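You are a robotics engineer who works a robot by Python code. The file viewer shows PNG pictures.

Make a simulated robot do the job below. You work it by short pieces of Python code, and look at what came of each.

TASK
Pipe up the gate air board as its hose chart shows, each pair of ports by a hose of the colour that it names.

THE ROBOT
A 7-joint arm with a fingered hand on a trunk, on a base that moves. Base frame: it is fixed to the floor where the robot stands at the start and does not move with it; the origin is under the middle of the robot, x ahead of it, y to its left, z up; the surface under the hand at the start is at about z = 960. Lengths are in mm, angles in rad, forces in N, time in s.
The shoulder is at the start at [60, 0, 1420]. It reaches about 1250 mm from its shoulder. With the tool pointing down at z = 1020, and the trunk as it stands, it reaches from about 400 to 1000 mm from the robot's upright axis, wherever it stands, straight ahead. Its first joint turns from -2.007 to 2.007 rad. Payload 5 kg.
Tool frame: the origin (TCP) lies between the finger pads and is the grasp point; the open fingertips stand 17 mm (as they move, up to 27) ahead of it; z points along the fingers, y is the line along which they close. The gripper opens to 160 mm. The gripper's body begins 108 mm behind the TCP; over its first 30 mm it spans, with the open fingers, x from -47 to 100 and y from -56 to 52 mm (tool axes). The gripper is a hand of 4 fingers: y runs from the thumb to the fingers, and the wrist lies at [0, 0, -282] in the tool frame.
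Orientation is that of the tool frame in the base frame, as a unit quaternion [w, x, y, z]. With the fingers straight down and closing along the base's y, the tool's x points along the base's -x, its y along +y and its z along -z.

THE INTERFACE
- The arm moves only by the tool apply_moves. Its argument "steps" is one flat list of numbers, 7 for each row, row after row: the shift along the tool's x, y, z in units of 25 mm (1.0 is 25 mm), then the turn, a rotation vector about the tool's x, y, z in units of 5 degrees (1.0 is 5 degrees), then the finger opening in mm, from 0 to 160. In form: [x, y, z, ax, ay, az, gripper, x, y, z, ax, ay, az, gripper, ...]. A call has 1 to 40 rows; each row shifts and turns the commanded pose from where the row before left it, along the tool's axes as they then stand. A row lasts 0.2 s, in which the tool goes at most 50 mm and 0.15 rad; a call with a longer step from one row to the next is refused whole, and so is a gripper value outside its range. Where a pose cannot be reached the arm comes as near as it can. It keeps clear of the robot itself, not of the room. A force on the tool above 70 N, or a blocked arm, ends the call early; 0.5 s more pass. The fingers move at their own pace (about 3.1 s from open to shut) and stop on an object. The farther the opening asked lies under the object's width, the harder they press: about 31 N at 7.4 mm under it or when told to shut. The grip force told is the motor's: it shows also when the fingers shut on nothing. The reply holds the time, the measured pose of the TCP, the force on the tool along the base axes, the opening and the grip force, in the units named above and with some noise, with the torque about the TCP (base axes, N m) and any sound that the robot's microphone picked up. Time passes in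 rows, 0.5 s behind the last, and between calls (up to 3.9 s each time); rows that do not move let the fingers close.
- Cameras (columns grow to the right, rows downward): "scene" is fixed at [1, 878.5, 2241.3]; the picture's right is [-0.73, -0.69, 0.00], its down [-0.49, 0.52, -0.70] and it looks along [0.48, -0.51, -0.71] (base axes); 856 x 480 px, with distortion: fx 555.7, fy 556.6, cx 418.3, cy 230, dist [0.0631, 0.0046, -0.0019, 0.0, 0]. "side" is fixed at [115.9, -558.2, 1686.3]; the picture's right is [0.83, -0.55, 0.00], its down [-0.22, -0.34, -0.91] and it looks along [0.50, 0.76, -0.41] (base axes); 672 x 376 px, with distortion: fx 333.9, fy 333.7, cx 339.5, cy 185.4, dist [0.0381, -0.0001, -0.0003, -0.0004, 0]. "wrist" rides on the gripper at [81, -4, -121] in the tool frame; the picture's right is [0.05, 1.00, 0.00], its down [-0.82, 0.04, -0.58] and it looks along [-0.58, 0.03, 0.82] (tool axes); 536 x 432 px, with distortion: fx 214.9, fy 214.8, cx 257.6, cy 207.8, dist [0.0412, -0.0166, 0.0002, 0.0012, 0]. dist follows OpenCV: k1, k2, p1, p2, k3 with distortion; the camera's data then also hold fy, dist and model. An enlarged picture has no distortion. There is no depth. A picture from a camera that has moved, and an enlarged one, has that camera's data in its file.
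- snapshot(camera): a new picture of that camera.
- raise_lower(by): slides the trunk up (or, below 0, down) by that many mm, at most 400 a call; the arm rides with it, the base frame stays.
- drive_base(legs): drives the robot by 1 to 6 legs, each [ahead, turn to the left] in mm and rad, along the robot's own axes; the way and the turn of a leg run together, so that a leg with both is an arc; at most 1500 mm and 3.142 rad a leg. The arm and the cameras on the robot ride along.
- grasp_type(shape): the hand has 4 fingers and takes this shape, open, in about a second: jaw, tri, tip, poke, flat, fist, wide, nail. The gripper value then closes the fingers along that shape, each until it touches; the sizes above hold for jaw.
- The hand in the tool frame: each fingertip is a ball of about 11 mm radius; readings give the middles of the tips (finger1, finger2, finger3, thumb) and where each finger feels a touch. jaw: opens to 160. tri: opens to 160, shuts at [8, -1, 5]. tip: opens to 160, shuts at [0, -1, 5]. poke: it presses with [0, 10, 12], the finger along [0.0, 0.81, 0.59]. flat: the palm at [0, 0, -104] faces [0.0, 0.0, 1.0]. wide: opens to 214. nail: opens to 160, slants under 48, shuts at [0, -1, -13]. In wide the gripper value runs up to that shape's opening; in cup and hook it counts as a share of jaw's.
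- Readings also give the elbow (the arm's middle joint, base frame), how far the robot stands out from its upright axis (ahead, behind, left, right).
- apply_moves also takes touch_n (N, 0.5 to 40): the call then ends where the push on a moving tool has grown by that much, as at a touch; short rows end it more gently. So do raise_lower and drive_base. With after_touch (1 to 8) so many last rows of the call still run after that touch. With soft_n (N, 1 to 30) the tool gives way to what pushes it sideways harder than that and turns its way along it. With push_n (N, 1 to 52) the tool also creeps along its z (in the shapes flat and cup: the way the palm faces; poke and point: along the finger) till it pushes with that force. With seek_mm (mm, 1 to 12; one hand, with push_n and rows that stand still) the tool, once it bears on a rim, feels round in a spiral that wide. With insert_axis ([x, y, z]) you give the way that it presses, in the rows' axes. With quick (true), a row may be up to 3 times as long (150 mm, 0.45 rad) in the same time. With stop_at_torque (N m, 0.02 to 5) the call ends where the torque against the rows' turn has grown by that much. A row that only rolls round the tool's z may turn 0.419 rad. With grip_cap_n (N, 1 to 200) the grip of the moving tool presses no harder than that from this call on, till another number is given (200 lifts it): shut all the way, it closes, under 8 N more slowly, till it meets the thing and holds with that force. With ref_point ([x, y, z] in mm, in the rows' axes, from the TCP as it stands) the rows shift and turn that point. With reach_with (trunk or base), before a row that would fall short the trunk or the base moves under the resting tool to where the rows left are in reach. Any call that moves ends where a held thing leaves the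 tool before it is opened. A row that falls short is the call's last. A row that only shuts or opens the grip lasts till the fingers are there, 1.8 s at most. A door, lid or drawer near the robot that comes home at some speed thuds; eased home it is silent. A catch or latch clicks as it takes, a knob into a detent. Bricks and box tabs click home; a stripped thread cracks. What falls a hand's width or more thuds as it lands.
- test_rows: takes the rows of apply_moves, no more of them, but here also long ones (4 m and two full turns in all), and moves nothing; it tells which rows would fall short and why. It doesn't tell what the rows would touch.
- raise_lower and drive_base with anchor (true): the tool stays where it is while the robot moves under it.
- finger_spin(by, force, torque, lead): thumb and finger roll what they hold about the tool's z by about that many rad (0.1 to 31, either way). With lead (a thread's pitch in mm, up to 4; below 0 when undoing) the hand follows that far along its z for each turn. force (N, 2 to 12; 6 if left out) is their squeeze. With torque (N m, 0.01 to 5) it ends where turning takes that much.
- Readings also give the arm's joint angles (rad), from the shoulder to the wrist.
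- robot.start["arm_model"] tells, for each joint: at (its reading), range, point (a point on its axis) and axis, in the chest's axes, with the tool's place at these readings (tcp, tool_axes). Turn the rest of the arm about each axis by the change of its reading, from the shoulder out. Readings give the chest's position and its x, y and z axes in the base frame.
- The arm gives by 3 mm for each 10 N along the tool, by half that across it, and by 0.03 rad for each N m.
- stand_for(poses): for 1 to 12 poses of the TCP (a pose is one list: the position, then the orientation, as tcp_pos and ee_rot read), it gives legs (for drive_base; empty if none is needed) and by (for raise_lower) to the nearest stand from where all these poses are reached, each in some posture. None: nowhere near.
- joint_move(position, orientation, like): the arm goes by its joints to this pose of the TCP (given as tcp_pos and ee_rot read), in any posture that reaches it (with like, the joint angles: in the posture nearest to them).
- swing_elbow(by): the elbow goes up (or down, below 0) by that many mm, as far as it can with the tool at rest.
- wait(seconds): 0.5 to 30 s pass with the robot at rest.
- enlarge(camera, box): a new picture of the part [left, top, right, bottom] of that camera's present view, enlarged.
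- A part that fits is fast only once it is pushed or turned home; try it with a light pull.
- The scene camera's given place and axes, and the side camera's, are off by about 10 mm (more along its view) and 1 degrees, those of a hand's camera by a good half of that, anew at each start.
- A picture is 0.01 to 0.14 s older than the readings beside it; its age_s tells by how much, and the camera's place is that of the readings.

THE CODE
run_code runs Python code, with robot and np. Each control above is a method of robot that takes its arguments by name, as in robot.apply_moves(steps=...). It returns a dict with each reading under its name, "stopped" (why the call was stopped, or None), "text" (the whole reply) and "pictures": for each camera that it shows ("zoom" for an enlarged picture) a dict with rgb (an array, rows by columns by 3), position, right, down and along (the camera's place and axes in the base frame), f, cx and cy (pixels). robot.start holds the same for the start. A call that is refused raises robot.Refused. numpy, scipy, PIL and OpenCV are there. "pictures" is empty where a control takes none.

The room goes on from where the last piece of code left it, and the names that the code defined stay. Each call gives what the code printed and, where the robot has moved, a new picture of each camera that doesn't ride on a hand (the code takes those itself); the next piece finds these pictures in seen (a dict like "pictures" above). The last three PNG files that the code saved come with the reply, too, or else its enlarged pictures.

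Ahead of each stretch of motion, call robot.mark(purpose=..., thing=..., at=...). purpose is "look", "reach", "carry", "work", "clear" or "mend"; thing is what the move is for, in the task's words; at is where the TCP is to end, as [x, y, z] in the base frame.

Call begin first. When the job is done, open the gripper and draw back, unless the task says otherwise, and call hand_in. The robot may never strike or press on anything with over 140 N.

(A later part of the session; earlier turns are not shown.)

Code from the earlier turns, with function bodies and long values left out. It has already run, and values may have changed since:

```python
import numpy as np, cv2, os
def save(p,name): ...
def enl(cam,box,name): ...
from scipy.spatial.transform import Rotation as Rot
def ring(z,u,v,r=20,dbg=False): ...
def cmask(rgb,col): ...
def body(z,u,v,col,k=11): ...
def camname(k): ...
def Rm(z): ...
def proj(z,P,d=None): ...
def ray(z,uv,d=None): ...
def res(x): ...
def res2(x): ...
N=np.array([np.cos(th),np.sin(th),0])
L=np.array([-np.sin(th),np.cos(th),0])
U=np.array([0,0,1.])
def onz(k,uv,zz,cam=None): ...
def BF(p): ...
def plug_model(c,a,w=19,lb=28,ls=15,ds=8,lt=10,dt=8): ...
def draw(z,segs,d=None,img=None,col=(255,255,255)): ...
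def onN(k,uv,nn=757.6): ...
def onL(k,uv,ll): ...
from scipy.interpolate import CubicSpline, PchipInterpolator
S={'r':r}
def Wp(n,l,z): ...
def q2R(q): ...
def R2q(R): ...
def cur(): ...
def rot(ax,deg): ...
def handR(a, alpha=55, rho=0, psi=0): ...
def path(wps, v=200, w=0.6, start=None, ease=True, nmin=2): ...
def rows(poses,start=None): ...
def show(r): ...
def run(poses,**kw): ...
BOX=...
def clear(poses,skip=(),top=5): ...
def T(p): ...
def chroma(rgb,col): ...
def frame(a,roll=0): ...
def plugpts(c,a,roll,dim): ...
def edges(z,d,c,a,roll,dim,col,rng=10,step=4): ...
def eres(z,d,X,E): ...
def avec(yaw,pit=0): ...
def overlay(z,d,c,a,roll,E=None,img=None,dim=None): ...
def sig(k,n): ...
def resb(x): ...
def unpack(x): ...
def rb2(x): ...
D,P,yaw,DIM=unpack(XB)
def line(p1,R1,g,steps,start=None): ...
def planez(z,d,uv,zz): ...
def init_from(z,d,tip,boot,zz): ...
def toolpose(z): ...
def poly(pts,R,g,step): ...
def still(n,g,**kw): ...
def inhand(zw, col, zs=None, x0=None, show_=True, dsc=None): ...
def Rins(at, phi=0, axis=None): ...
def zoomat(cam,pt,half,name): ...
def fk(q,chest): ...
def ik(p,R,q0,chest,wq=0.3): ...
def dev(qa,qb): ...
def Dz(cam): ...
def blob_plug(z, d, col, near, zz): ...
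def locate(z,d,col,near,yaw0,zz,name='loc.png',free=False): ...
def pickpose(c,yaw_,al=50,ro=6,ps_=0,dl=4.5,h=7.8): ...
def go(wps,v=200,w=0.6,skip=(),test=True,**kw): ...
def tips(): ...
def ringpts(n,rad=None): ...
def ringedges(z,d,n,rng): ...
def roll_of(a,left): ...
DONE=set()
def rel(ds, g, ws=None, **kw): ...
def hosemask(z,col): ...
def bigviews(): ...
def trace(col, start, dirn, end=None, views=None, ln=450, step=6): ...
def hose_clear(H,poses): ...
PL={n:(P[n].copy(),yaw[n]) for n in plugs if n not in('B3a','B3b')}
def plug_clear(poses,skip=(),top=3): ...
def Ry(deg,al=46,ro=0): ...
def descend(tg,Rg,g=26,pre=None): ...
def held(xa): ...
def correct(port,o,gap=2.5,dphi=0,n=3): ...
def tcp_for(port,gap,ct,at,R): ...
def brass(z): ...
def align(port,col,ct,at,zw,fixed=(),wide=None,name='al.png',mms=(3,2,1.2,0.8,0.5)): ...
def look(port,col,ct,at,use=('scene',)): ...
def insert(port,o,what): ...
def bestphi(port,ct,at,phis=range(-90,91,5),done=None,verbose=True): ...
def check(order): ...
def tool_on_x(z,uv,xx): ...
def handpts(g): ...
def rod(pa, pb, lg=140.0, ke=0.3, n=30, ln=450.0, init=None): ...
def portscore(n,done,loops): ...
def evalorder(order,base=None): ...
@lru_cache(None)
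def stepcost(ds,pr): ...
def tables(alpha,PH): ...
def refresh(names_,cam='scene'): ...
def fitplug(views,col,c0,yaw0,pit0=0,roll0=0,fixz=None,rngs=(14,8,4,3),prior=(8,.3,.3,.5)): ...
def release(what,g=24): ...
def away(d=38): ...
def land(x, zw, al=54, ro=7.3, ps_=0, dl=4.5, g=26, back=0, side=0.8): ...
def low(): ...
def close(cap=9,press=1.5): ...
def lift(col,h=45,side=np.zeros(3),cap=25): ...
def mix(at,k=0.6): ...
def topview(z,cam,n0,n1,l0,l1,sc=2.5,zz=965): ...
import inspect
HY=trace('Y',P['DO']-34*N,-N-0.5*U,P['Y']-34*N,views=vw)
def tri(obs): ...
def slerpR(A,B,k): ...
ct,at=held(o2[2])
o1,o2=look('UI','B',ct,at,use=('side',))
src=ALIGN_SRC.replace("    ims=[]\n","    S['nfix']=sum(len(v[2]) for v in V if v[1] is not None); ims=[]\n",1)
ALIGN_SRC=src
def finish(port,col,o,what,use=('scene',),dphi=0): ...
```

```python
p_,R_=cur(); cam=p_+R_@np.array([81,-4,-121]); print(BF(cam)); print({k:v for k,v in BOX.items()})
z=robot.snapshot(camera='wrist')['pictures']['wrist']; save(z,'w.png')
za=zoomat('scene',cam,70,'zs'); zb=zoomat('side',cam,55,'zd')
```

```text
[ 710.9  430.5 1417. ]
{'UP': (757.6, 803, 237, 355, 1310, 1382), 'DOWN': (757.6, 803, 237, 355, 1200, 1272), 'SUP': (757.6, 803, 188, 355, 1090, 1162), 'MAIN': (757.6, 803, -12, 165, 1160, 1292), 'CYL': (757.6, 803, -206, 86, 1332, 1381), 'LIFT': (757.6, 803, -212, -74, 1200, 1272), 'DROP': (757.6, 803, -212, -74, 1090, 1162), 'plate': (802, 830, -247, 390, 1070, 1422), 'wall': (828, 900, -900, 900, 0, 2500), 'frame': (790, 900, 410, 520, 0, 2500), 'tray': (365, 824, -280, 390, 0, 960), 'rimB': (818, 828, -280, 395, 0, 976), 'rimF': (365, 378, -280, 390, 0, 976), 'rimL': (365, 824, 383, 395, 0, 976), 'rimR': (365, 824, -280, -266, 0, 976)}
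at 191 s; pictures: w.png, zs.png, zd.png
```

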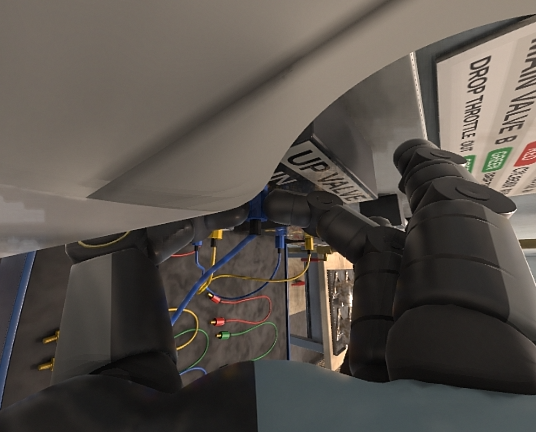

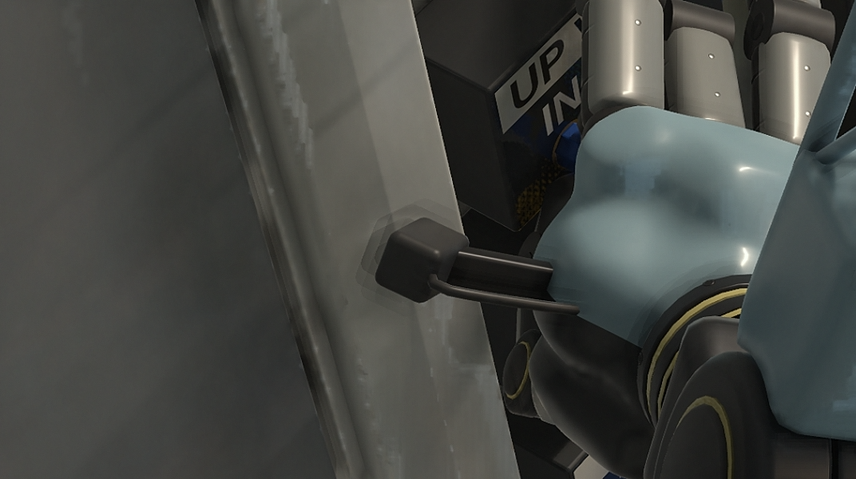

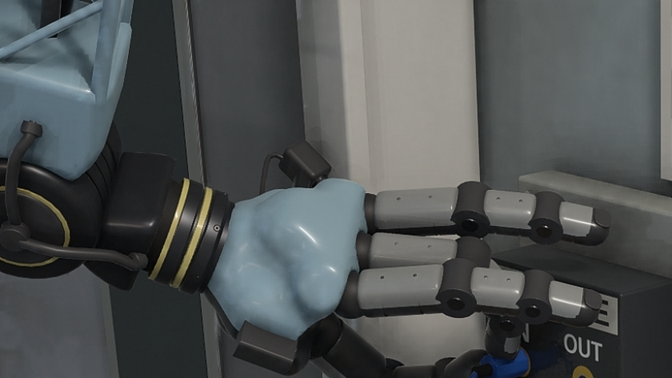

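```python
def ray(z,cam,uv):
    out=[]
    for dist in (800,1600):
        X=z['position']+dist*np.array(z['along'])
        for _ in range(10):
            e=np.array(uv)-proj(z,X,D[cam]); X=X+(e[0]*np.array(z['right'])+e[1]*np.array(z['down']))*dist/z['f']
        out.append(X)
    return out[0],(out[1]-out[0])/np.linalg.norm(out[1]-out[0])
def vline(u1,u2):
    o1_,d1=ray(za,'scene',u1); o2_,d2=ray(zb,'side',u2)
    t=np.linalg.solve(np.array([d1[:2],-d2[:2]]).T,(o2_-o1_)[:2]); return BF(o1_+t[0]*d1)
print('front right',vline((441,120),(334,60)),vline((505,410),(331,20)))
print('front left',vline((357,120),(300,60)))
o,d=ray(zb,'side',(475,60)); print('wall corner',BF(o+d*(828-o@N)/(d@N)))
zz=robot.enlarge(camera='side',box=[250,90,330,135])['pictures']['zoom']; save(zz,'f1.png')
zz2=zoomat('side',P['UI']-15*N,20,'f2')
```

```text
front right [ 707.6  419.  1465.9] [ 708.   419.9 1319.3]
front left [ 705.9  450.2 1497.9]
wall corner [ 828.   439.9 1479.2]
at 191 s; pictures: f1.png, f2.png
```

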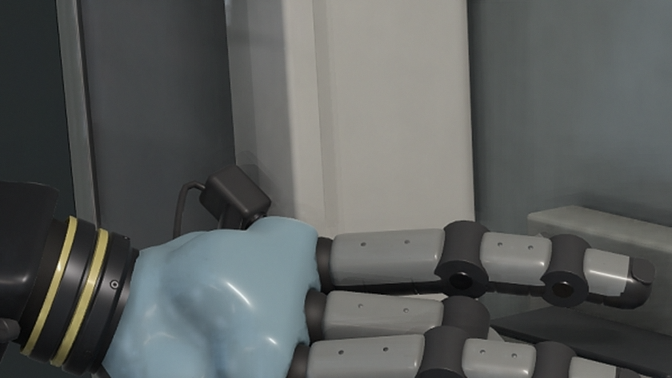

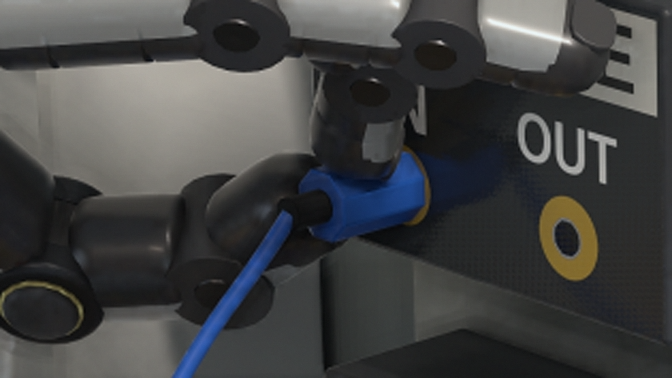

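```python
BOX['frame']=(702,900,418,560,0,2500)
BN=list(BOX); BL=np.array([[b[0],b[2],b[4]] for b in BOX.values()],float); BH=np.array([[b[1],b[3],b[5]] for b in BOX.values()],float)
def atv(al): return np.array([np.cos(np.radians(al)),-0.02,np.sin(np.radians(al))])/np.hypot(1,0.02)
for al in (42,50):
  for port,ex in (('DI',[]),('UO',[]),('X',[])):
    o=bestphi(port,np.array([0.5,-0.3,-2.6]),atv(al),phis=range(-130,181,2),done=list(DONE)+ex,verbose=False)
    print(al,port,' '.join('%d:%.0f%s'%(a,b,'' if b>4 else c) for a,b,c in o if b>(-7 if port=='DI' else 2)))
```

```text
42 DI -36:-5f1/SUP -34:-6f2/DO -2:-6f2/DO 0:-5f2/DO 2:-3f2/DO 4:-4f1/DOWN 6:-6f1/DOWN
42 UO -66:3f3/DO -64:6 -62:5 -60:3f1/MAIN -22:5 -20:9 -18:7 -16:5 -14:4th/UI 44:3th/UI 46:5 48:7 50:9 52:11 54:11 56:8 58:6 60:3cam/frame
42 X -114:4f3/S3 -112:7 -110:8 -108:8 -106:9 -104:9 -102:4 -82:3cam/Y -80:7 -78:11 -76:10 -74:9 -72:9 -70:8 -68:6 -66:4 -64:2f2/P 102:4 104:7 106:10 108:10 110:8 112:6 114:3f1/UP
50 DI -128:-6f1/S1 -42:-7f1/SUP -40:-7f1/SUP -38:-6f1/SUP -36:-3f1/SUP -34:-3f2/DO -32:-4f2/DO -30:-5f2/DO -28:-6f2/DO -26:-7f2/DO -2:-7f2/DO 0:-6f2/DO 2:-4f2/DO 4:-4f1/DOWN 6:-5f1/DOWN 8:-7f1/DOWN 28:-4f1/DOWN 30:-2f1/UP 32:-5f1/UP 34:-7cam/frame
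50 UO -64:2f3/DO -62:5 -60:4 -24:3f1/MAIN -22:7 -20:7 -18:6 -16:4th/UI -14:2th/UI 40:2th/UI 42:4 44:6 46:8 48:10 50:11 52:13 54:14 56:11 58:9 60:6 62:4cam/frame 114:3cam/frame 116:5 118:4 120:2f1/UP
50 X -112:3f3/S3 -110:6 -108:6 -106:7 -104:8 -102:9 -100:5 -84:5 -82:9 -80:13 -78:12 -76:11 -74:10 -72:9 -70:9 -68:9 -66:8 -64:7 -62:6 -60:6 -58:4 -56:3f2/P 98:3f1/MAIN 100:5 102:7 104:10 106:13 108:13 110:10 112:7 114:4f1/UP 122:3f1/UP 124:3f1/DOWN
at 191 s; pictures: none, as the robot has not moved
```

```python
vw=bigviews(); save(vw[1],'b.png')
HB2=trace('B',P['UI']-34*N,-N-0.8*U,P['S1']-34*N,views=vw); os.rename('tr.png','trB.png')
print(np.array([BF(h) for h in HB2[::6]]).round().tolist())
```

```text
[[724.0, 324.0, 1328.0], [743.0, 351.0, 1313.0], [760.0, 379.0, 1299.0], [778.0, 407.0, 1286.0], [800.0, 433.0, 1274.0], [818.0, 458.0, 1258.0], [821.0, 482.0, 1231.0], [808.0, 484.0, 1201.0], [793.0, 457.0, 1182.0], [781.0, 427.0, 1166.0], [768.0, 398.0, 1150.0], [754.0, 370.0, 1133.0], [740.0, 342.0, 1114.0]]
at 191 s; pictures: b.png, trB.png
```

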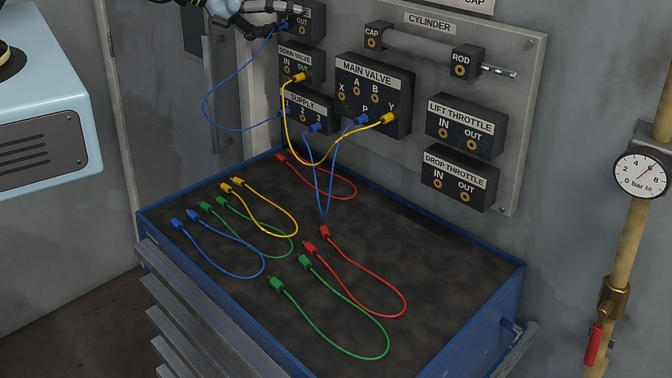

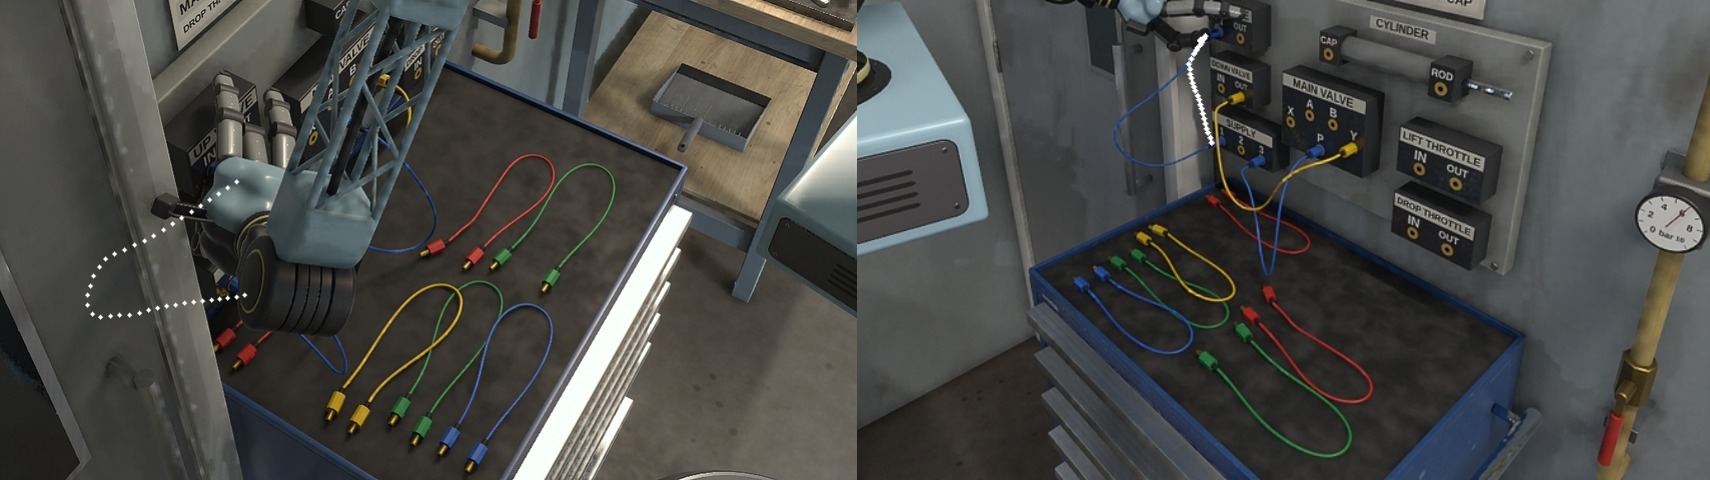

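```python
apx=tri([(vw[0],'scene',(345,372)),(vw[1],'side',(203,112))]); print(BF(apx))
def onplane(z,cam,uv,p0,n):
    o,d=ray(z,cam,uv); return o+d*((p0-o)@n)/(d@n)
e1=P['UI']-34*N; e2=P['S1']-34*N; nn=np.cross(e1-e2,apx-e2)
pts=[e1]+[onplane(vw[1],'side',uv,e2,nn) for uv in [(262,50),(240,70),(215,88),(203,102),(205,116),(222,128),(245,130),(265,121)]]+[e2]
pts=np.array(pts); s=np.r_[0,np.cumsum(np.linalg.norm(np.diff(pts,axis=0),axis=1))]; print(s[-1],[BF(p).round().tolist() for p in pts])
HB2=PchipInterpolator(s,pts)(np.linspace(0,s[-1],76))
HB=trace('B',P['P']-34*N,-N-0.5*U,P['S3']-34*N,views=vw); print(np.array([BF(h) for h in HB[::6]]).round().tolist())
Rp=handR(N,55,8.5,0)
for Lp in (235,245,255):
    tp=Wp(775,Lp,969.4); ps=[(tp,Rp,13),(tp+12*U,Rp,13),(tp+12*U-60*N,Rp,13)]
    print(Lp,plug_clear(ps),hose_clear(HB2,ps)[:2],hose_clear(HY,ps)[:2]); clear(ps,top=8)
```

```text
[ 553.5  374.6 1158.2]
463.9222187897095 [[724.0, 324.0, 1328.0], [695.0, 333.0, 1280.0], [642.0, 348.0, 1242.0], [584.0, 365.0, 1210.0], [556.0, 374.0, 1183.0], [557.0, 374.0, 1148.0], [592.0, 364.0, 1108.0], [645.0, 349.0, 1088.0], [694.0, 335.0, 1099.0], [724.0, 326.0, 1108.0]]
[[724.0, 77.0, 1180.0], [692.0, 75.0, 1165.0], [666.0, 72.0, 1141.0], [649.0, 65.0, 1110.0], [635.0, 58.0, 1077.0], [625.0, 55.0, 1043.0], [627.0, 63.0, 1009.0], [640.0, 90.0, 993.0], [658.0, 118.0, 1004.0], [675.0, 140.0, 1027.0], [689.0, 163.0, 1051.0], [698.0, 187.0, 1076.0], [712.0, 210.0, 1100.0]]
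235 [((5.1, 0), ('th', 'R1b')), ((20.6, 1), ('palm', 'S3')), ((21.5, 0), ('cam', 'S3'))] [((30, 1, 67), 'palm'), ((47, 0, 48), 'wr')] [((5, 2, 29), 'palm'), ((14, 2, 33), 'f1')]
[((0.6, 0), ('th', 'tray')), ((1.6, 0), ('nail', 'tray')), ((2.1, 0), ('f3', 'tray')), ((8.3, 0), ('f2', 'tray')), ((17.7, 0), ('cam', 'SUP')), ((27.3, 0), ('palm', 'tray')), ((31.8, 1), ('f1', 'SUP')), ((33.4, 1), ('f1', 'plate'))]
245 [((-0.4, 0), ('th', 'R1b')), ((17.4, 0), ('th', 'R1a')), ((19.6, 1), ('palm', 'S3'))] [((20, 1, 67), 'palm'), ((38, 0, 47), 'wr')] [((9, 2, 28), 'palm'), ((21, 2, 32), 'f1')]
[((0.6, 0), ('th', 'tray')), ((1.6, 0), ('nail', 'tray')), ((2.1, 0), ('f3', 'tray')), ((8.3, 0), ('f2', 'tray')), ((17.7, 0), ('cam', 'SUP')), ((27.3, 0), ('palm', 'tray')), ((29.9, 1), ('f1', 'SUP')), ((33.4, 1), ('f1', 'plate'))]
255 [((-4.4, 0), ('th', 'R1b')), ((10.3, 0), ('th', 'R1a')), ((21.2, 1), ('palm', 'S3'))] [((11, 1, 66), 'palm'), ((28, 0, 47), 'wr')] [((15, 2, 27), 'palm'), ((27, 2, 33), 'f1')]
[((0.6, 0), ('th', 'tray')), ((1.6, 0), ('nail', 'tray')), ((2.1, 0), ('f3', 'tray')), ((8.3, 0), ('f2', 'tray')), ((17.7, 0), ('cam', 'SUP')), ((27.3, 0), ('palm', 'tray')), ((28.3, 1), ('f1', 'SUP')), ((33.4, 1), ('f1', 'plate'))]
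at 191 s; pictures: tr.png
```

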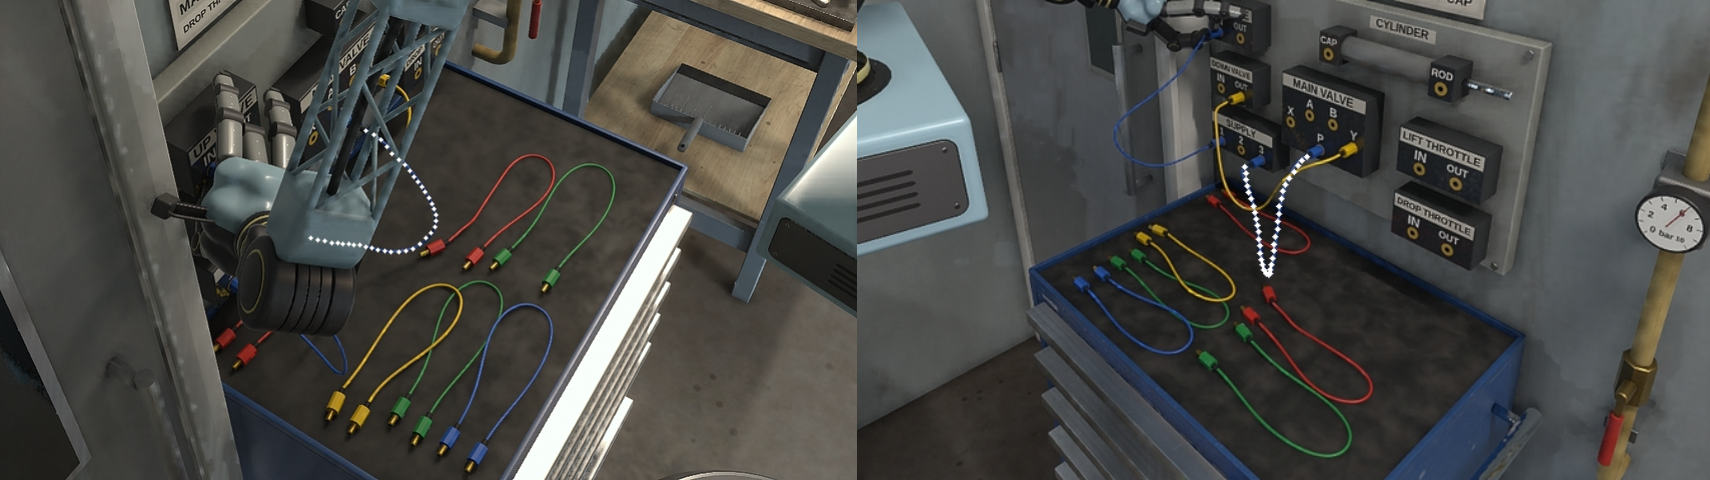

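```python
tp=Wp(770,238,969.4); p_,R_=cur()
wp=[(p_-45*N+8*L+10*U,R_,24),(Wp(610,285,1300),slerpR(R_,Rp,0.45),20),(Wp(580,240,1140),Rp,13),(Wp(615,238,1010),Rp,13),(Wp(690,238,988),Rp,13),(tp+13*U,Rp,13)]
ps=path(wp,v=190,w=0.7); print(len(ps),'B2',hose_clear(HB2,ps[1:]),'Y',hose_clear(HY,ps),'B3',hose_clear(HB,ps),plug_clear(ps,skip=('UI',))); clear(ps[1:])
print(robot.test_rows(steps=rows(ps))['text'][:300]); print(BF(away(42)[0]-p_))
```

```text
19 B2 [((15, 0, 2), 'nail'), ((20, 0, 3), 'th'), ((22, 0, 0), 'f2'), ((28, 17, 67), 'palm')] Y [((-6, 16, 28), 'palm'), ((4, 15, 34), 'f1'), ((18, 18, 28), 'wr'), ((22, 15, 20), 'cam')] B3 [((-8, 16, 61), 'f1'), ((-4, 15, 47), 'f3'), ((0, 18, 69), 'palm'), ((17, 18, 63), 'f2')] [((14.7, 18), ('th', 'R1b')), ((23.4, 18), ('palm', 'S3')), ((24.7, 14), ('th', 'Y2a'))]
[((10.8, 0), ('cam', 'frame')), ((13.6, 17), ('th', 'tray')), ((14.6, 17), ('nail', 'tray')), ((15.1, 17), ('f3', 'tray')), ((15.3, 0), ('th', 'frame'))]
every row is in reach
fingertips at the last pose, as now bent (base frame): [[752.0, 298.0, 1018.0], [707.0, 369.0, 991.0], [718.0, 285.0, 970.0], [699.0, 400.0, 988.0]]
[-33.6  20.5  18.1]
at 191 s; pictures: scene, side
```

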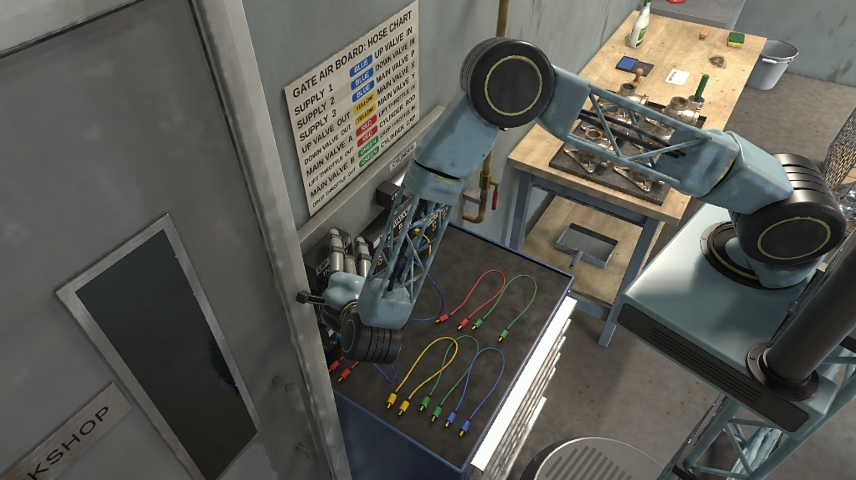

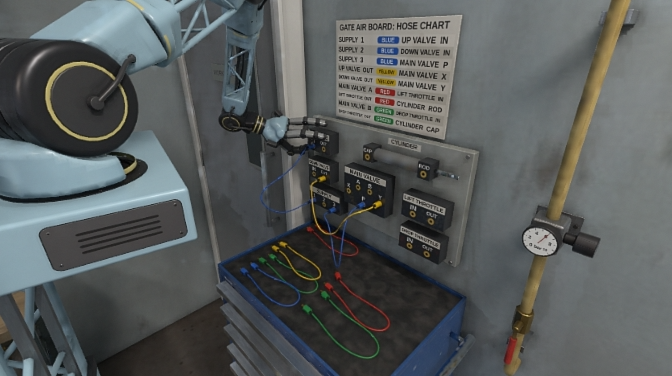

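```python
release('blue plug in UP VALVE IN')
p_,R_=cur()
robot.mark(purpose='reach',thing='red hose under the board',at=tp.round().tolist())
wp=[(p_-40*N+14*L+18*U,R_,24),(Wp(610,280,1310),slerpR(R_,Rp,0.45),20),(Wp(580,240,1140),Rp,13),(Wp(615,238,1008),Rp,13),(Wp(690,238,987),Rp,13),(tp+13*U,Rp,13)]
go(wp,v=190,w=0.7); tips()
z=robot.snapshot(camera='wrist')['pictures']['wrist']; save(z,'w.png')
a,b=bigviews(); save(a,'a.png'); save(b,'b.png')
```

```text
t 193.3 stop None tcpBF [ 750.   323.2 1327. ] F [-0.5 -0.   0.4] w 24.8 gf 0.1 q [-0.62  1.06  0.48  1.73  1.31 -1.41  0.09]
   fingertips: [[30.6, 123.4, -13.9], [0.5, 21.6, -12.5], [-30.0, 121.5, -11.9], [0.0, -25.0, -14.2]]
   joints allow a turn about the tool's z of: [3.316, -3.142]
[((-16.9, 0), ('cam', 'frame')), ((0.3, 0), ('th', 'frame')), ((12.6, 0), ('nail', 'UP'))]
t 197.9 stop None tcpBF [767.7 238.7 980.7] F [0.5 0.2 0.3] w 13.1 gf 0.1 q [-0.44  1.55  0.3   1.61  0.52 -1.11  1.08]
   fingertips: [[30.1, 121.4, -11.7], [0.0, 17.7, -11.9], [-29.6, 122.4, -11.4], [0.3, -19.3, -13.9]]
   joints allow a turn about the tool's z of: [2.094, -3.142]
   err [-2.3  0.7 -1.7] [-0.25  0.19 -0.28]
tips [[775.0, 123.4, 1030.1], [757.9, 222.3, 990.2], [740.8, 115.2, 981.8], [756.6, 259.1, 985.9]]
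at 198 s; pictures: scene, side, w.png, a.png, b.png
```

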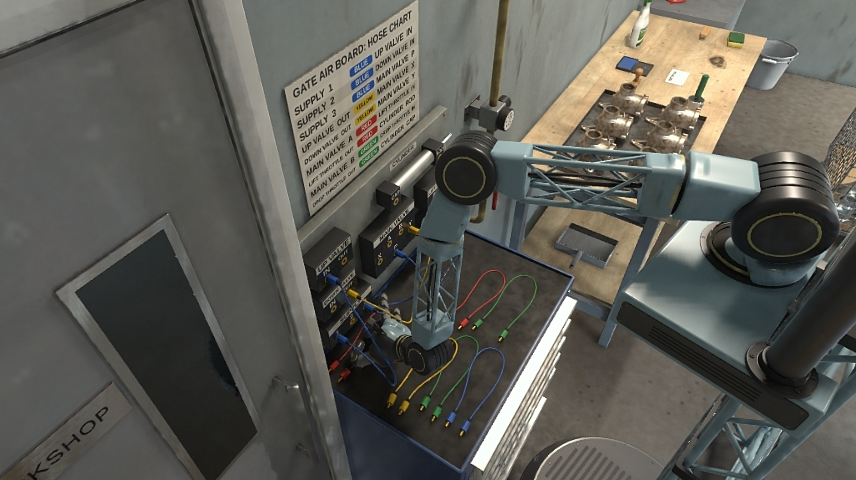

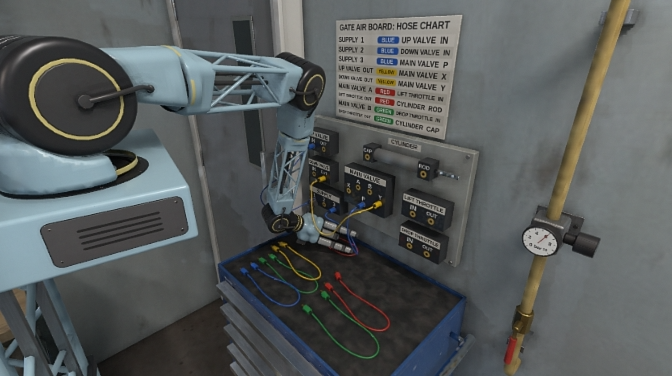

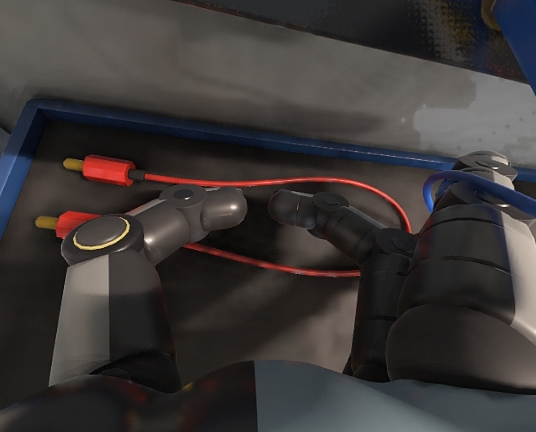

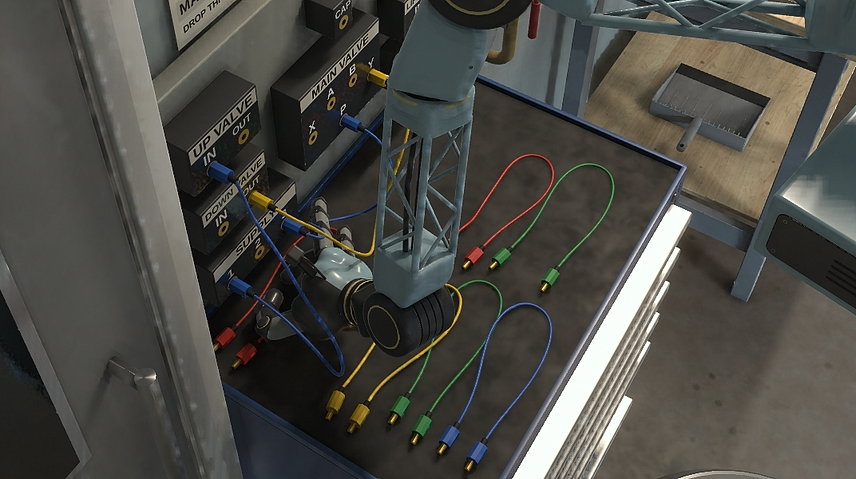

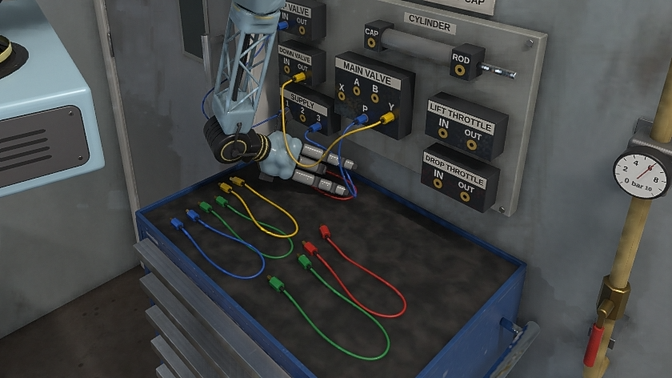

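```python
p_,R_=cur()
robot.mark(purpose='work',thing='pull the red hose out from under the board',at=(p_-95*N-12*U).round().tolist())
r=rel([-4*U,-3*U]+[-1.8*U]*6,13,touch_n=4); tips()
if cur()[0][2]<973:
    r=rel([-0.8*U-4*N]+[-11*N]*7,13); tips()
z=robot.snapshot(camera='wrist')['pictures']['wrist']; save(z,'w.png')
a,b=bigviews(); save(a,'a.png'); save(b,'b.png')
```

```text
t 200.1 stop stopped in row 7: the force on the tool changed by as much as was asked; the commanded pose now lies on the row's line, as far along as the tool got tcpBF [769.4 238.4 971. ] F [ 0.5 -0.4  1.8] w 13.0 gf 0.0 q [-0.45  1.57  0.3   1.59  0.52 -1.11  1.08]
   fingertips: [[30.1, 121.4, -11.7], [0.0, 17.7, -11.9], [-30.6, 123.8, -14.0], [0.3, -19.3, -13.9]]
   joints allow a turn about the tool's z of: [2.094, -2.967]
   stopped in row 7: the force on the tool changed by as much as was asked; the commanded pose now lies on the row's line, as far along as the tool got
tips [[777.3, 123.5, 1021.2], [759.7, 222.0, 980.6], [740.4, 113.4, 974.0], [758.2, 258.8, 976.1]]
t 202.3 stop None tcpBF [688.7 238.9 969.8] F [-0.4  0.6  0.2] w 13.5 gf 0.1 q [-0.46  1.58  0.32  1.74  0.5  -1.26  1.15]
   fingertips: [[30.1, 121.4, -11.7], [0.0, 17.7, -11.9], [-30.0, 124.7, -15.5], [0.3, -19.3, -13.9]]
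   joints allow a turn about the tool's z of: [1.92, -3.142]
tips [[696.4, 123.5, 1018.9], [679.0, 222.4, 979.2], [658.6, 113.3, 973.0], [677.5, 259.2, 975.1]]
at 202 s; pictures: scene, side, w.png, a.png, b.png
```

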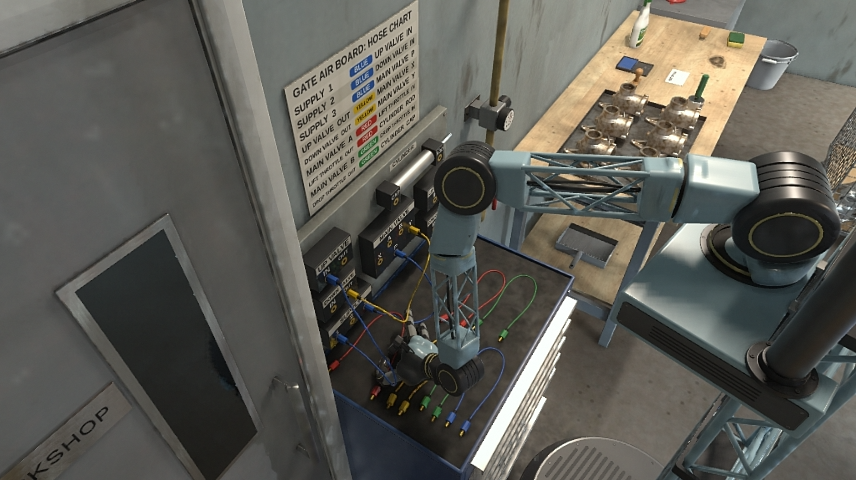

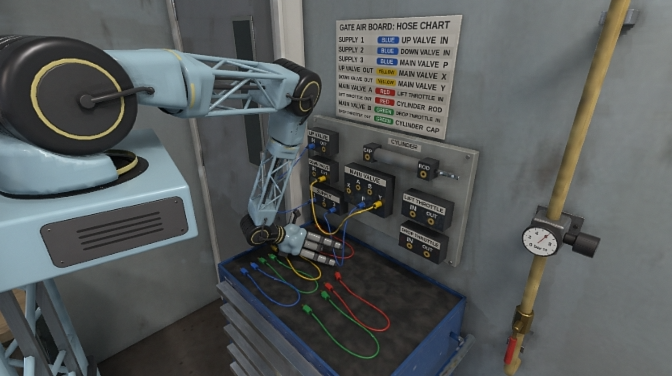

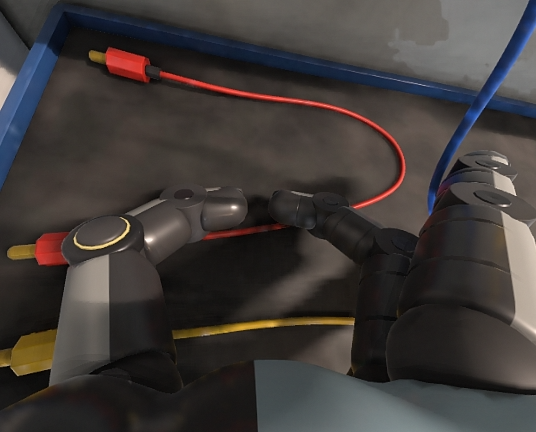

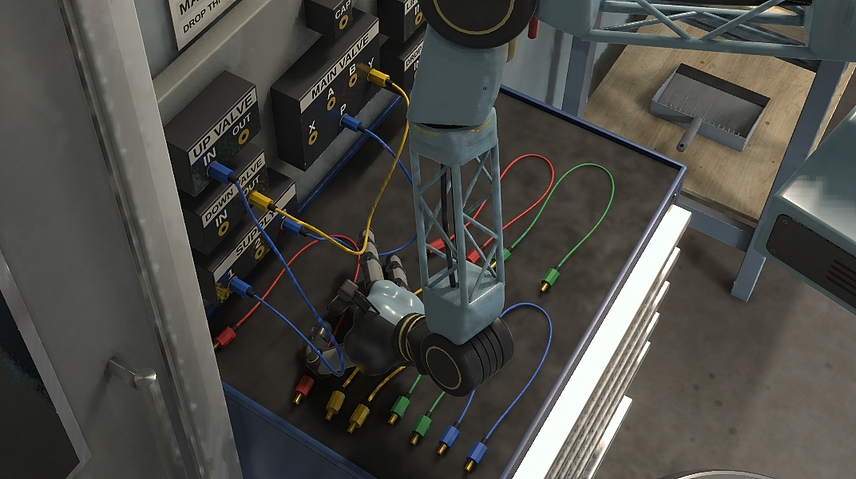

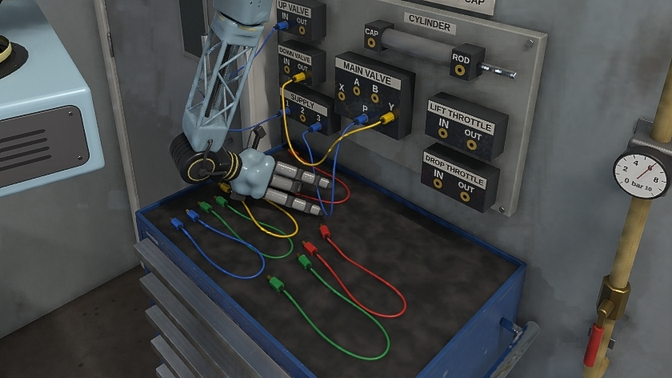

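```python
PL['R1b']=(Wp(650,337,971),np.radians(92)); refresh(['R1b','R1a','Y2a','Y2b'])
c,yw=PL['R1b']
for ps_ in (17,25,30,35,40,45):
  for dl in (5.5,3):
    tg,Rg=pickpose(c,yw,al=52,ro=6.9,ps_=ps_,dl=dl); ps=[(tg,Rg,30)]
    print(ps_,dl,plug_clear(ps,skip=('R1b',)),hose_clear(HB,ps)[:1],hose_clear(HY,ps)[:1],hose_clear(HB2,ps)[:1]); 
  clear(ps,top=7)
zs=zoomat('scene',c,40,'zs')
```

```text
R1b Traceback (most recent call last):
  File "code43", line 14, in locate
    c=blob_plug(z,d,col,near,zz); f=z['f']/np.linalg.norm(c-z['position']); best=None
  File "code43", line 12, in blob_plug
    return planez(z,d,ce[i],zz)
  File "code27", line 3, in planez
    p,v=ray(z,uv,d); return p+v*(zz-p[2])/v[2]
        ~~~^^^^^^^^
  File "code123", line 6, in ray
    e=np.array(uv)-proj(z,X,D[cam]); X=X+(e[0]*np.array(z['right'])+e[1]*np.array(z['down']))*dist/z['f']
                            ~^^^^^
TypeError: unhashable type: 'numpy.ndarray'
at 202 s; pictures: 434_zoom.png
```

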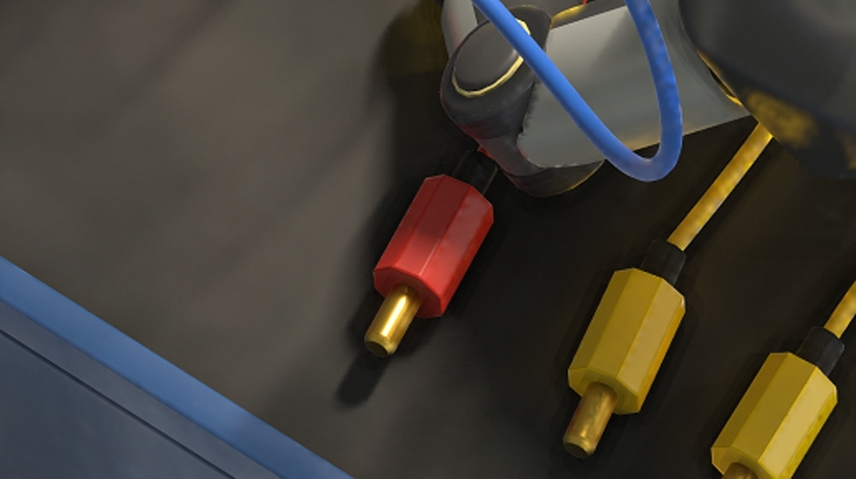

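```python
def ray(z,uv,d=None):
    R=Rm(z); p=np.array(z['position'],float)
    if d is not None:
        p=p+R.T@d[:3]; R=Rot.from_rotvec(d[3:6]).as_matrix()@R
    v=R.T@np.array([(uv[0]-z['cx'])/z['f'],(uv[1]-z['cy'])/z['f'],1]); return p,v/np.linalg.norm(v)
def tri(rs):
    A=np.zeros((3,3));b=np.zeros(3)
    for p,v in rs:
        M=np.eye(3)-np.outer(v,v);A+=M;b+=M@p
    return np.linalg.solve(A,b)
def tri2(a,ua,b,ub): return tri([ray(a,ua,D['scene']),ray(b,ub,D['side'])])
PL['R1b']=(Wp(650,337,971),np.radians(92)); refresh(['R1b','R1a','Y2a','Y2b'])
c,yw=PL['R1b']
for ps_ in (17,25,30,35,40,45):
  for dl in (5.5,3):
    tg,Rg=pickpose(c,yw,al=52,ro=6.9,ps_=ps_,dl=dl); ps=[(tg,Rg,30)]
    print(ps_,dl,plug_clear(ps,skip=('R1b',)),hose_clear(HB,ps)[:1],hose_clear(HY,ps)[:1],hose_clear(HB2,ps)[:1]); 
  clear(ps,top=7)
```

```text
R1b plug [650.3 337.1 971. ] yaw 98.4 pitch 0.8 roll 3.3 inl 96 109
R1a plug [782.9 335.3 971. ] yaw 83.1 pitch 0.1 roll -0.7 inl 87 92
Y2a plug [604.2 333.  971. ] yaw 101.0 pitch -0.1 roll 7.8 inl 87 111
Y2b plug [568.1 332.1 971. ] yaw 93.4 pitch 0.1 roll 6.7 inl 76 111
17 5.5 [((-13.9, 0), ('th', 'Y2a')), ((-1.6, 0), ('th', 'Y2b')), ((11.3, 0), ('f3', 'R1a'))] [((12, 0, 16), 'wr')] [((-15, 0, 32), 'wr')] [((39, 0, 60), 'cam')]
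17 3 [((-13.6, 0), ('th', 'Y2a')), ((-2.1, 0), ('th', 'Y2b')), ((9.0, 0), ('f3', 'R1a'))] [((14, 0, 16), 'wr')] [((-13, 0, 32), 'wr')] [((36, 0, 60), 'cam')]
[((-0.8, 0), ('f3', 'tray')), ((0.2, 0), ('nail', 'tray')), ((0.7, 0), ('th', 'tray')), ((8.7, 0), ('f2', 'tray')), ((32.4, 0), ('nail', 'rimL')), ((33.0, 0), ('f3', 'rimB')), ((33.1, 0), ('th', 'rimL'))]
25 5.5 [((-14.9, 0), ('th', 'Y2a')), ((-2.1, 0), ('th', 'Y2b')), ((24.8, 0), ('nail', 'Y2a'))] [((35, 0, 60), 'palm')] [((-2, 0, 32), 'wr')] [((36, 0, 59), 'cam')]
25 3 [((-13.6, 0), ('th', 'Y2a')), ((-2.3, 0), ('th', 'Y2b')), ((25.0, 0), ('nail', 'Y2a'))] [((37, 0, 61), 'palm')] [((0, 0, 32), 'wr')] [((34, 0, 59), 'cam')]
[((-0.8, 0), ('f3', 'tray')), ((0.2, 0), ('nail', 'tray')), ((0.7, 0), ('th', 'tray')), ((8.7, 0), ('f2', 'tray')), ((25.9, 0), ('th', 'rimL')), ((30.4, 0), ('nail', 'rimL')), ((33.8, 0), ('palm', 'tray'))]
30 5.5 [((-12.7, 0), ('th', 'Y2a')), ((-1.5, 0), ('th', 'Y2b')), ((25.8, 0), ('nail', 'Y2a'))] [((45, 0, 60), 'palm')] [((8, 0, 31), 'wr')] [((34, 0, 58), 'cam')]
30 3 [((-10.8, 0), ('th', 'Y2a')), ((-1.9, 0), ('th', 'Y2b')), ((26.1, 0), ('nail', 'Y2a'))] [((47, 0, 60), 'palm')] [((10, 0, 31), 'wr')] [((32, 0, 58), 'cam')]
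[((-0.8, 0), ('f3', 'tray')), ((0.2, 0), ('nail', 'tray')), ((0.7, 0), ('th', 'tray')), ((8.7, 0), ('f2', 'tray')), ((21.5, 0), ('th', 'rimL')), ((29.3, 0), ('nail', 'rimL')), ((33.8, 0), ('palm', 'tray'))]
35 5.5 [((-10.3, 0), ('th', 'Y2a')), ((-1.1, 0), ('th', 'Y2b')), ((26.9, 0), ('nail', 'Y2a'))] [((57, 0, 66), 'palm')] [((19, 0, 28), 'palm')] [((32, 0, 58), 'cam')]
35 3 [((-9.8, 0), ('th', 'Y2a')), ((-0.8, 0), ('th', 'Y2b')), ((27.0, 0), ('nail', 'Y2a'))] [((58, 0, 60), 'palm')] [((20, 0, 31), 'wr')] [((30, 0, 58), 'cam')]
[((-0.8, 0), ('f3', 'tray')), ((0.2, 0), ('nail', 'tray')), ((0.7, 0), ('th', 'tray')), ((8.7, 0), ('f2', 'tray')), ((17.3, 0), ('th', 'rimL')), ((28.4, 0), ('nail', 'rimL')), ((33.8, 0), ('palm', 'tray'))]
40 5.5 [((-8.8, 0), ('th', 'Y2a')), ((0.7, 0), ('th', 'Y2b')), ((28.1, 0), ('nail', 'Y2a'))] [((65, 0, 70), 'f1')] [((19, 0, 28), 'palm')] [((30, 0, 57), 'cam')]
40 3 [((-8.6, 0), ('th', 'Y2a')), ((1.5, 0), ('th', 'Y2b')), ((28.1, 0), ('nail', 'Y2a'))] [((67, 0, 71), 'f1')] [((21, 0, 28), 'palm')] [((27, 0, 57), 'cam')]
[((-0.8, 0), ('f3', 'tray')), ((0.2, 0), ('nail', 'tray')), ((0.7, 0), ('th', 'tray')), ((8.7, 0), ('f2', 'tray')), ((13.1, 0), ('th', 'rimL')), ((27.6, 0), ('nail', 'rimL')), ((33.8, 0), ('palm', 'tray'))]
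45 5.5 [((-6.2, 0), ('th', 'Y2a')), ((3.6, 0), ('th', 'Y2b')), ((24.6, 0), ('palm', 'G1a'))] [((64, 0, 70), 'f1')] [((22, 0, 28), 'palm')] [((27, 0, 57), 'cam')]
45 3 [((-5.2, 0), ('th', 'Y2a')), ((4.9, 0), ('th', 'Y2b')), ((23.8, 0), ('palm', 'G1a'))] [((66, 0, 70), 'f1')] [((24, 0, 27), 'palm')] [((25, 0, 57), 'cam')]
[((-0.8, 0), ('f3', 'tray')), ((0.2, 0), ('nail', 'tray')), ((0.7, 0), ('th', 'tray')), ((8.7, 0), ('f2', 'tray')), ((9.2, 0), ('th', 'rimL')), ((26.9, 0), ('nail', 'rimL')), ((33.8, 0), ('palm', 'tray'))]
at 202 s; pictures: 436_zoom.png, 437_zoom.png, 438_zoom.png
```

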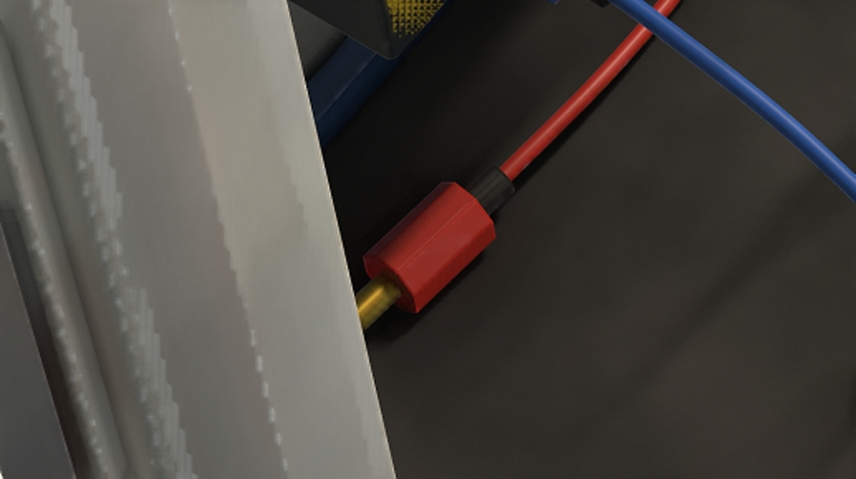

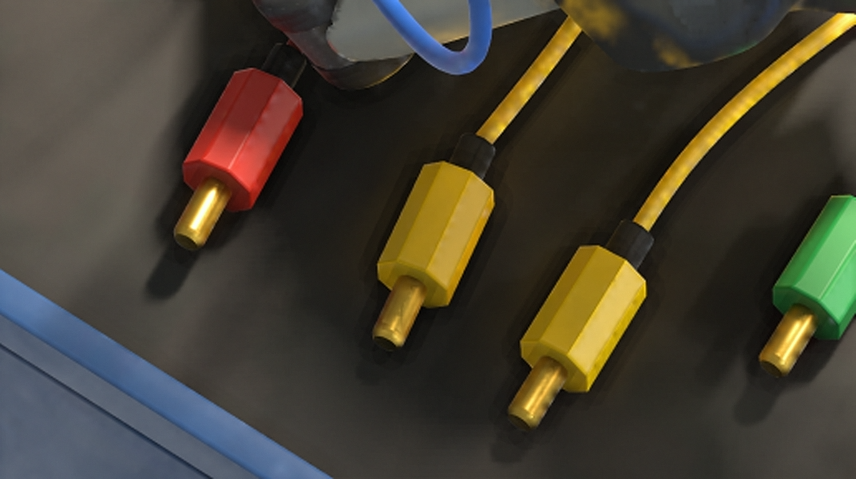

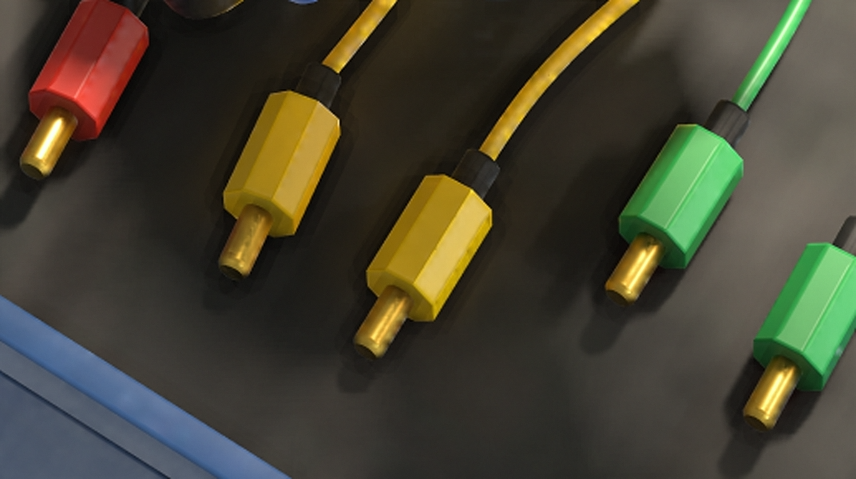

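```python
refresh(['G1a'])
c,yw=PL['Y2b']
for ps_ in (10,17,22,27):
    tg,Rg=pickpose(c,yw,al=52,ro=6.9,ps_=ps_,dl=5.5); ps=[(tg,Rg,25)]
    print(ps_,plug_clear(ps,skip=('Y2b',),top=4),hose_clear(HY,ps)[:1],hose_clear(HB2,ps)[:1],BF(tg+Rg@np.array([-30,125,-15])))
tg,Rg=pickpose(c,yw,al=52,ro=6.9,ps_=20,dl=5.5); p_,R_=cur()
wp=[(p_+20*U+2*N,R_,15),(Wp(620,250,1003),slerpR(R_,Rg,0.1),20),(Wp(565,295,1002),slerpR(R_,Rg,0.6),25),(tg+24*U,Rg,25)]
ps=path(wp,v=170,w=0.7); print(len(ps),'B2',hose_clear(HB2,ps),'Y',hose_clear(HY,ps),'B3',hose_clear(HB,ps[3:]),plug_clear(ps)); clear(ps[1:])
print(robot.test_rows(steps=rows(ps))['text'][:300])
```

```text
G1a plug [530.7 294.9 971. ] yaw 91.7 pitch -0.3 roll -5.5 inl 97 110
10 [((-5.0, 0), ('f2', 'Y2a')), ((-4.0, 0), ('th', 'G1b')), ((-3.1, 0), ('th', 'G1a')), ((8.2, 0), ('nail', 'Y2a'))] [((35, 0, 28), 'palm')] [((55, 0, 64), 'f1')] [693.9 291.5 969.2]
17 [((-3.5, 0), ('f2', 'Y2a')), ((-1.3, 0), ('th', 'G1b')), ((1.4, 0), ('th', 'G1a')), ((8.0, 0), ('nail', 'Y2a'))] [((43, 0, 28), 'palm')] [((60, 0, 48), 'cam')] [688.7 276.4 969.2]
22 [((-1.9, 0), ('f2', 'Y2a')), ((0.8, 0), ('th', 'G1b')), ((4.6, 0), ('th', 'G1a')), ((8.0, 0), ('nail', 'Y2a'))] [((51, 0, 28), 'palm')] [((59, 0, 48), 'cam')] [683.9 266.1 969.2]
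27 [((0.1, 0), ('f2', 'Y2a')), ((2.7, 0), ('th', 'G1b')), ((7.4, 0), ('th', 'G1a')), ((7.5, 0), ('nail', 'Y2a'))] [((58, 0, 28), 'palm')] [((57, 0, 47), 'cam')] [678.2 256.3 969.2]
13 B2 [((46, 0, 59), 'palm'), ((49, 12, 67), 'f1'), ((58, 12, 45), 'cam'), ((61, 1, 60), 'th')] Y [((-3, 1, 35), 'f1'), ((11, 0, 31), 'palm'), ((19, 1, 20), 'cam'), ((31, 1, 35), 'f2')] B3 [((35, 0, 54), 'f1'), ((36, 0, 44), 'f3'), ((84, 0, 56), 'f2'), ((108, 9, 56), 'palm')] [((11.8, 12), ('nail', 'Y2b')), ((12.1, 0), ('th', 'R1b')), ((18.1, 12), ('th', 'Y2b'))]
[((23.2, 11), ('f3', 'tray')), ((24.5, 11), ('nail', 'tray')), ((25.0, 11), ('th', 'tray')), ((32.3, 11), ('f2', 'tray')), ((38.6, 11), ('th', 'rimL'))]
every row is in reach
fingertips at the last pose, as now bent (base frame): [[615.0, 438.0, 1037.0], [512.0, 428.0, 1001.0], [620.0, 398.0, 992.0], [477.0, 430.0, 997.0]]
at 202 s; pictures: scene, side, 439_zoom.png
```

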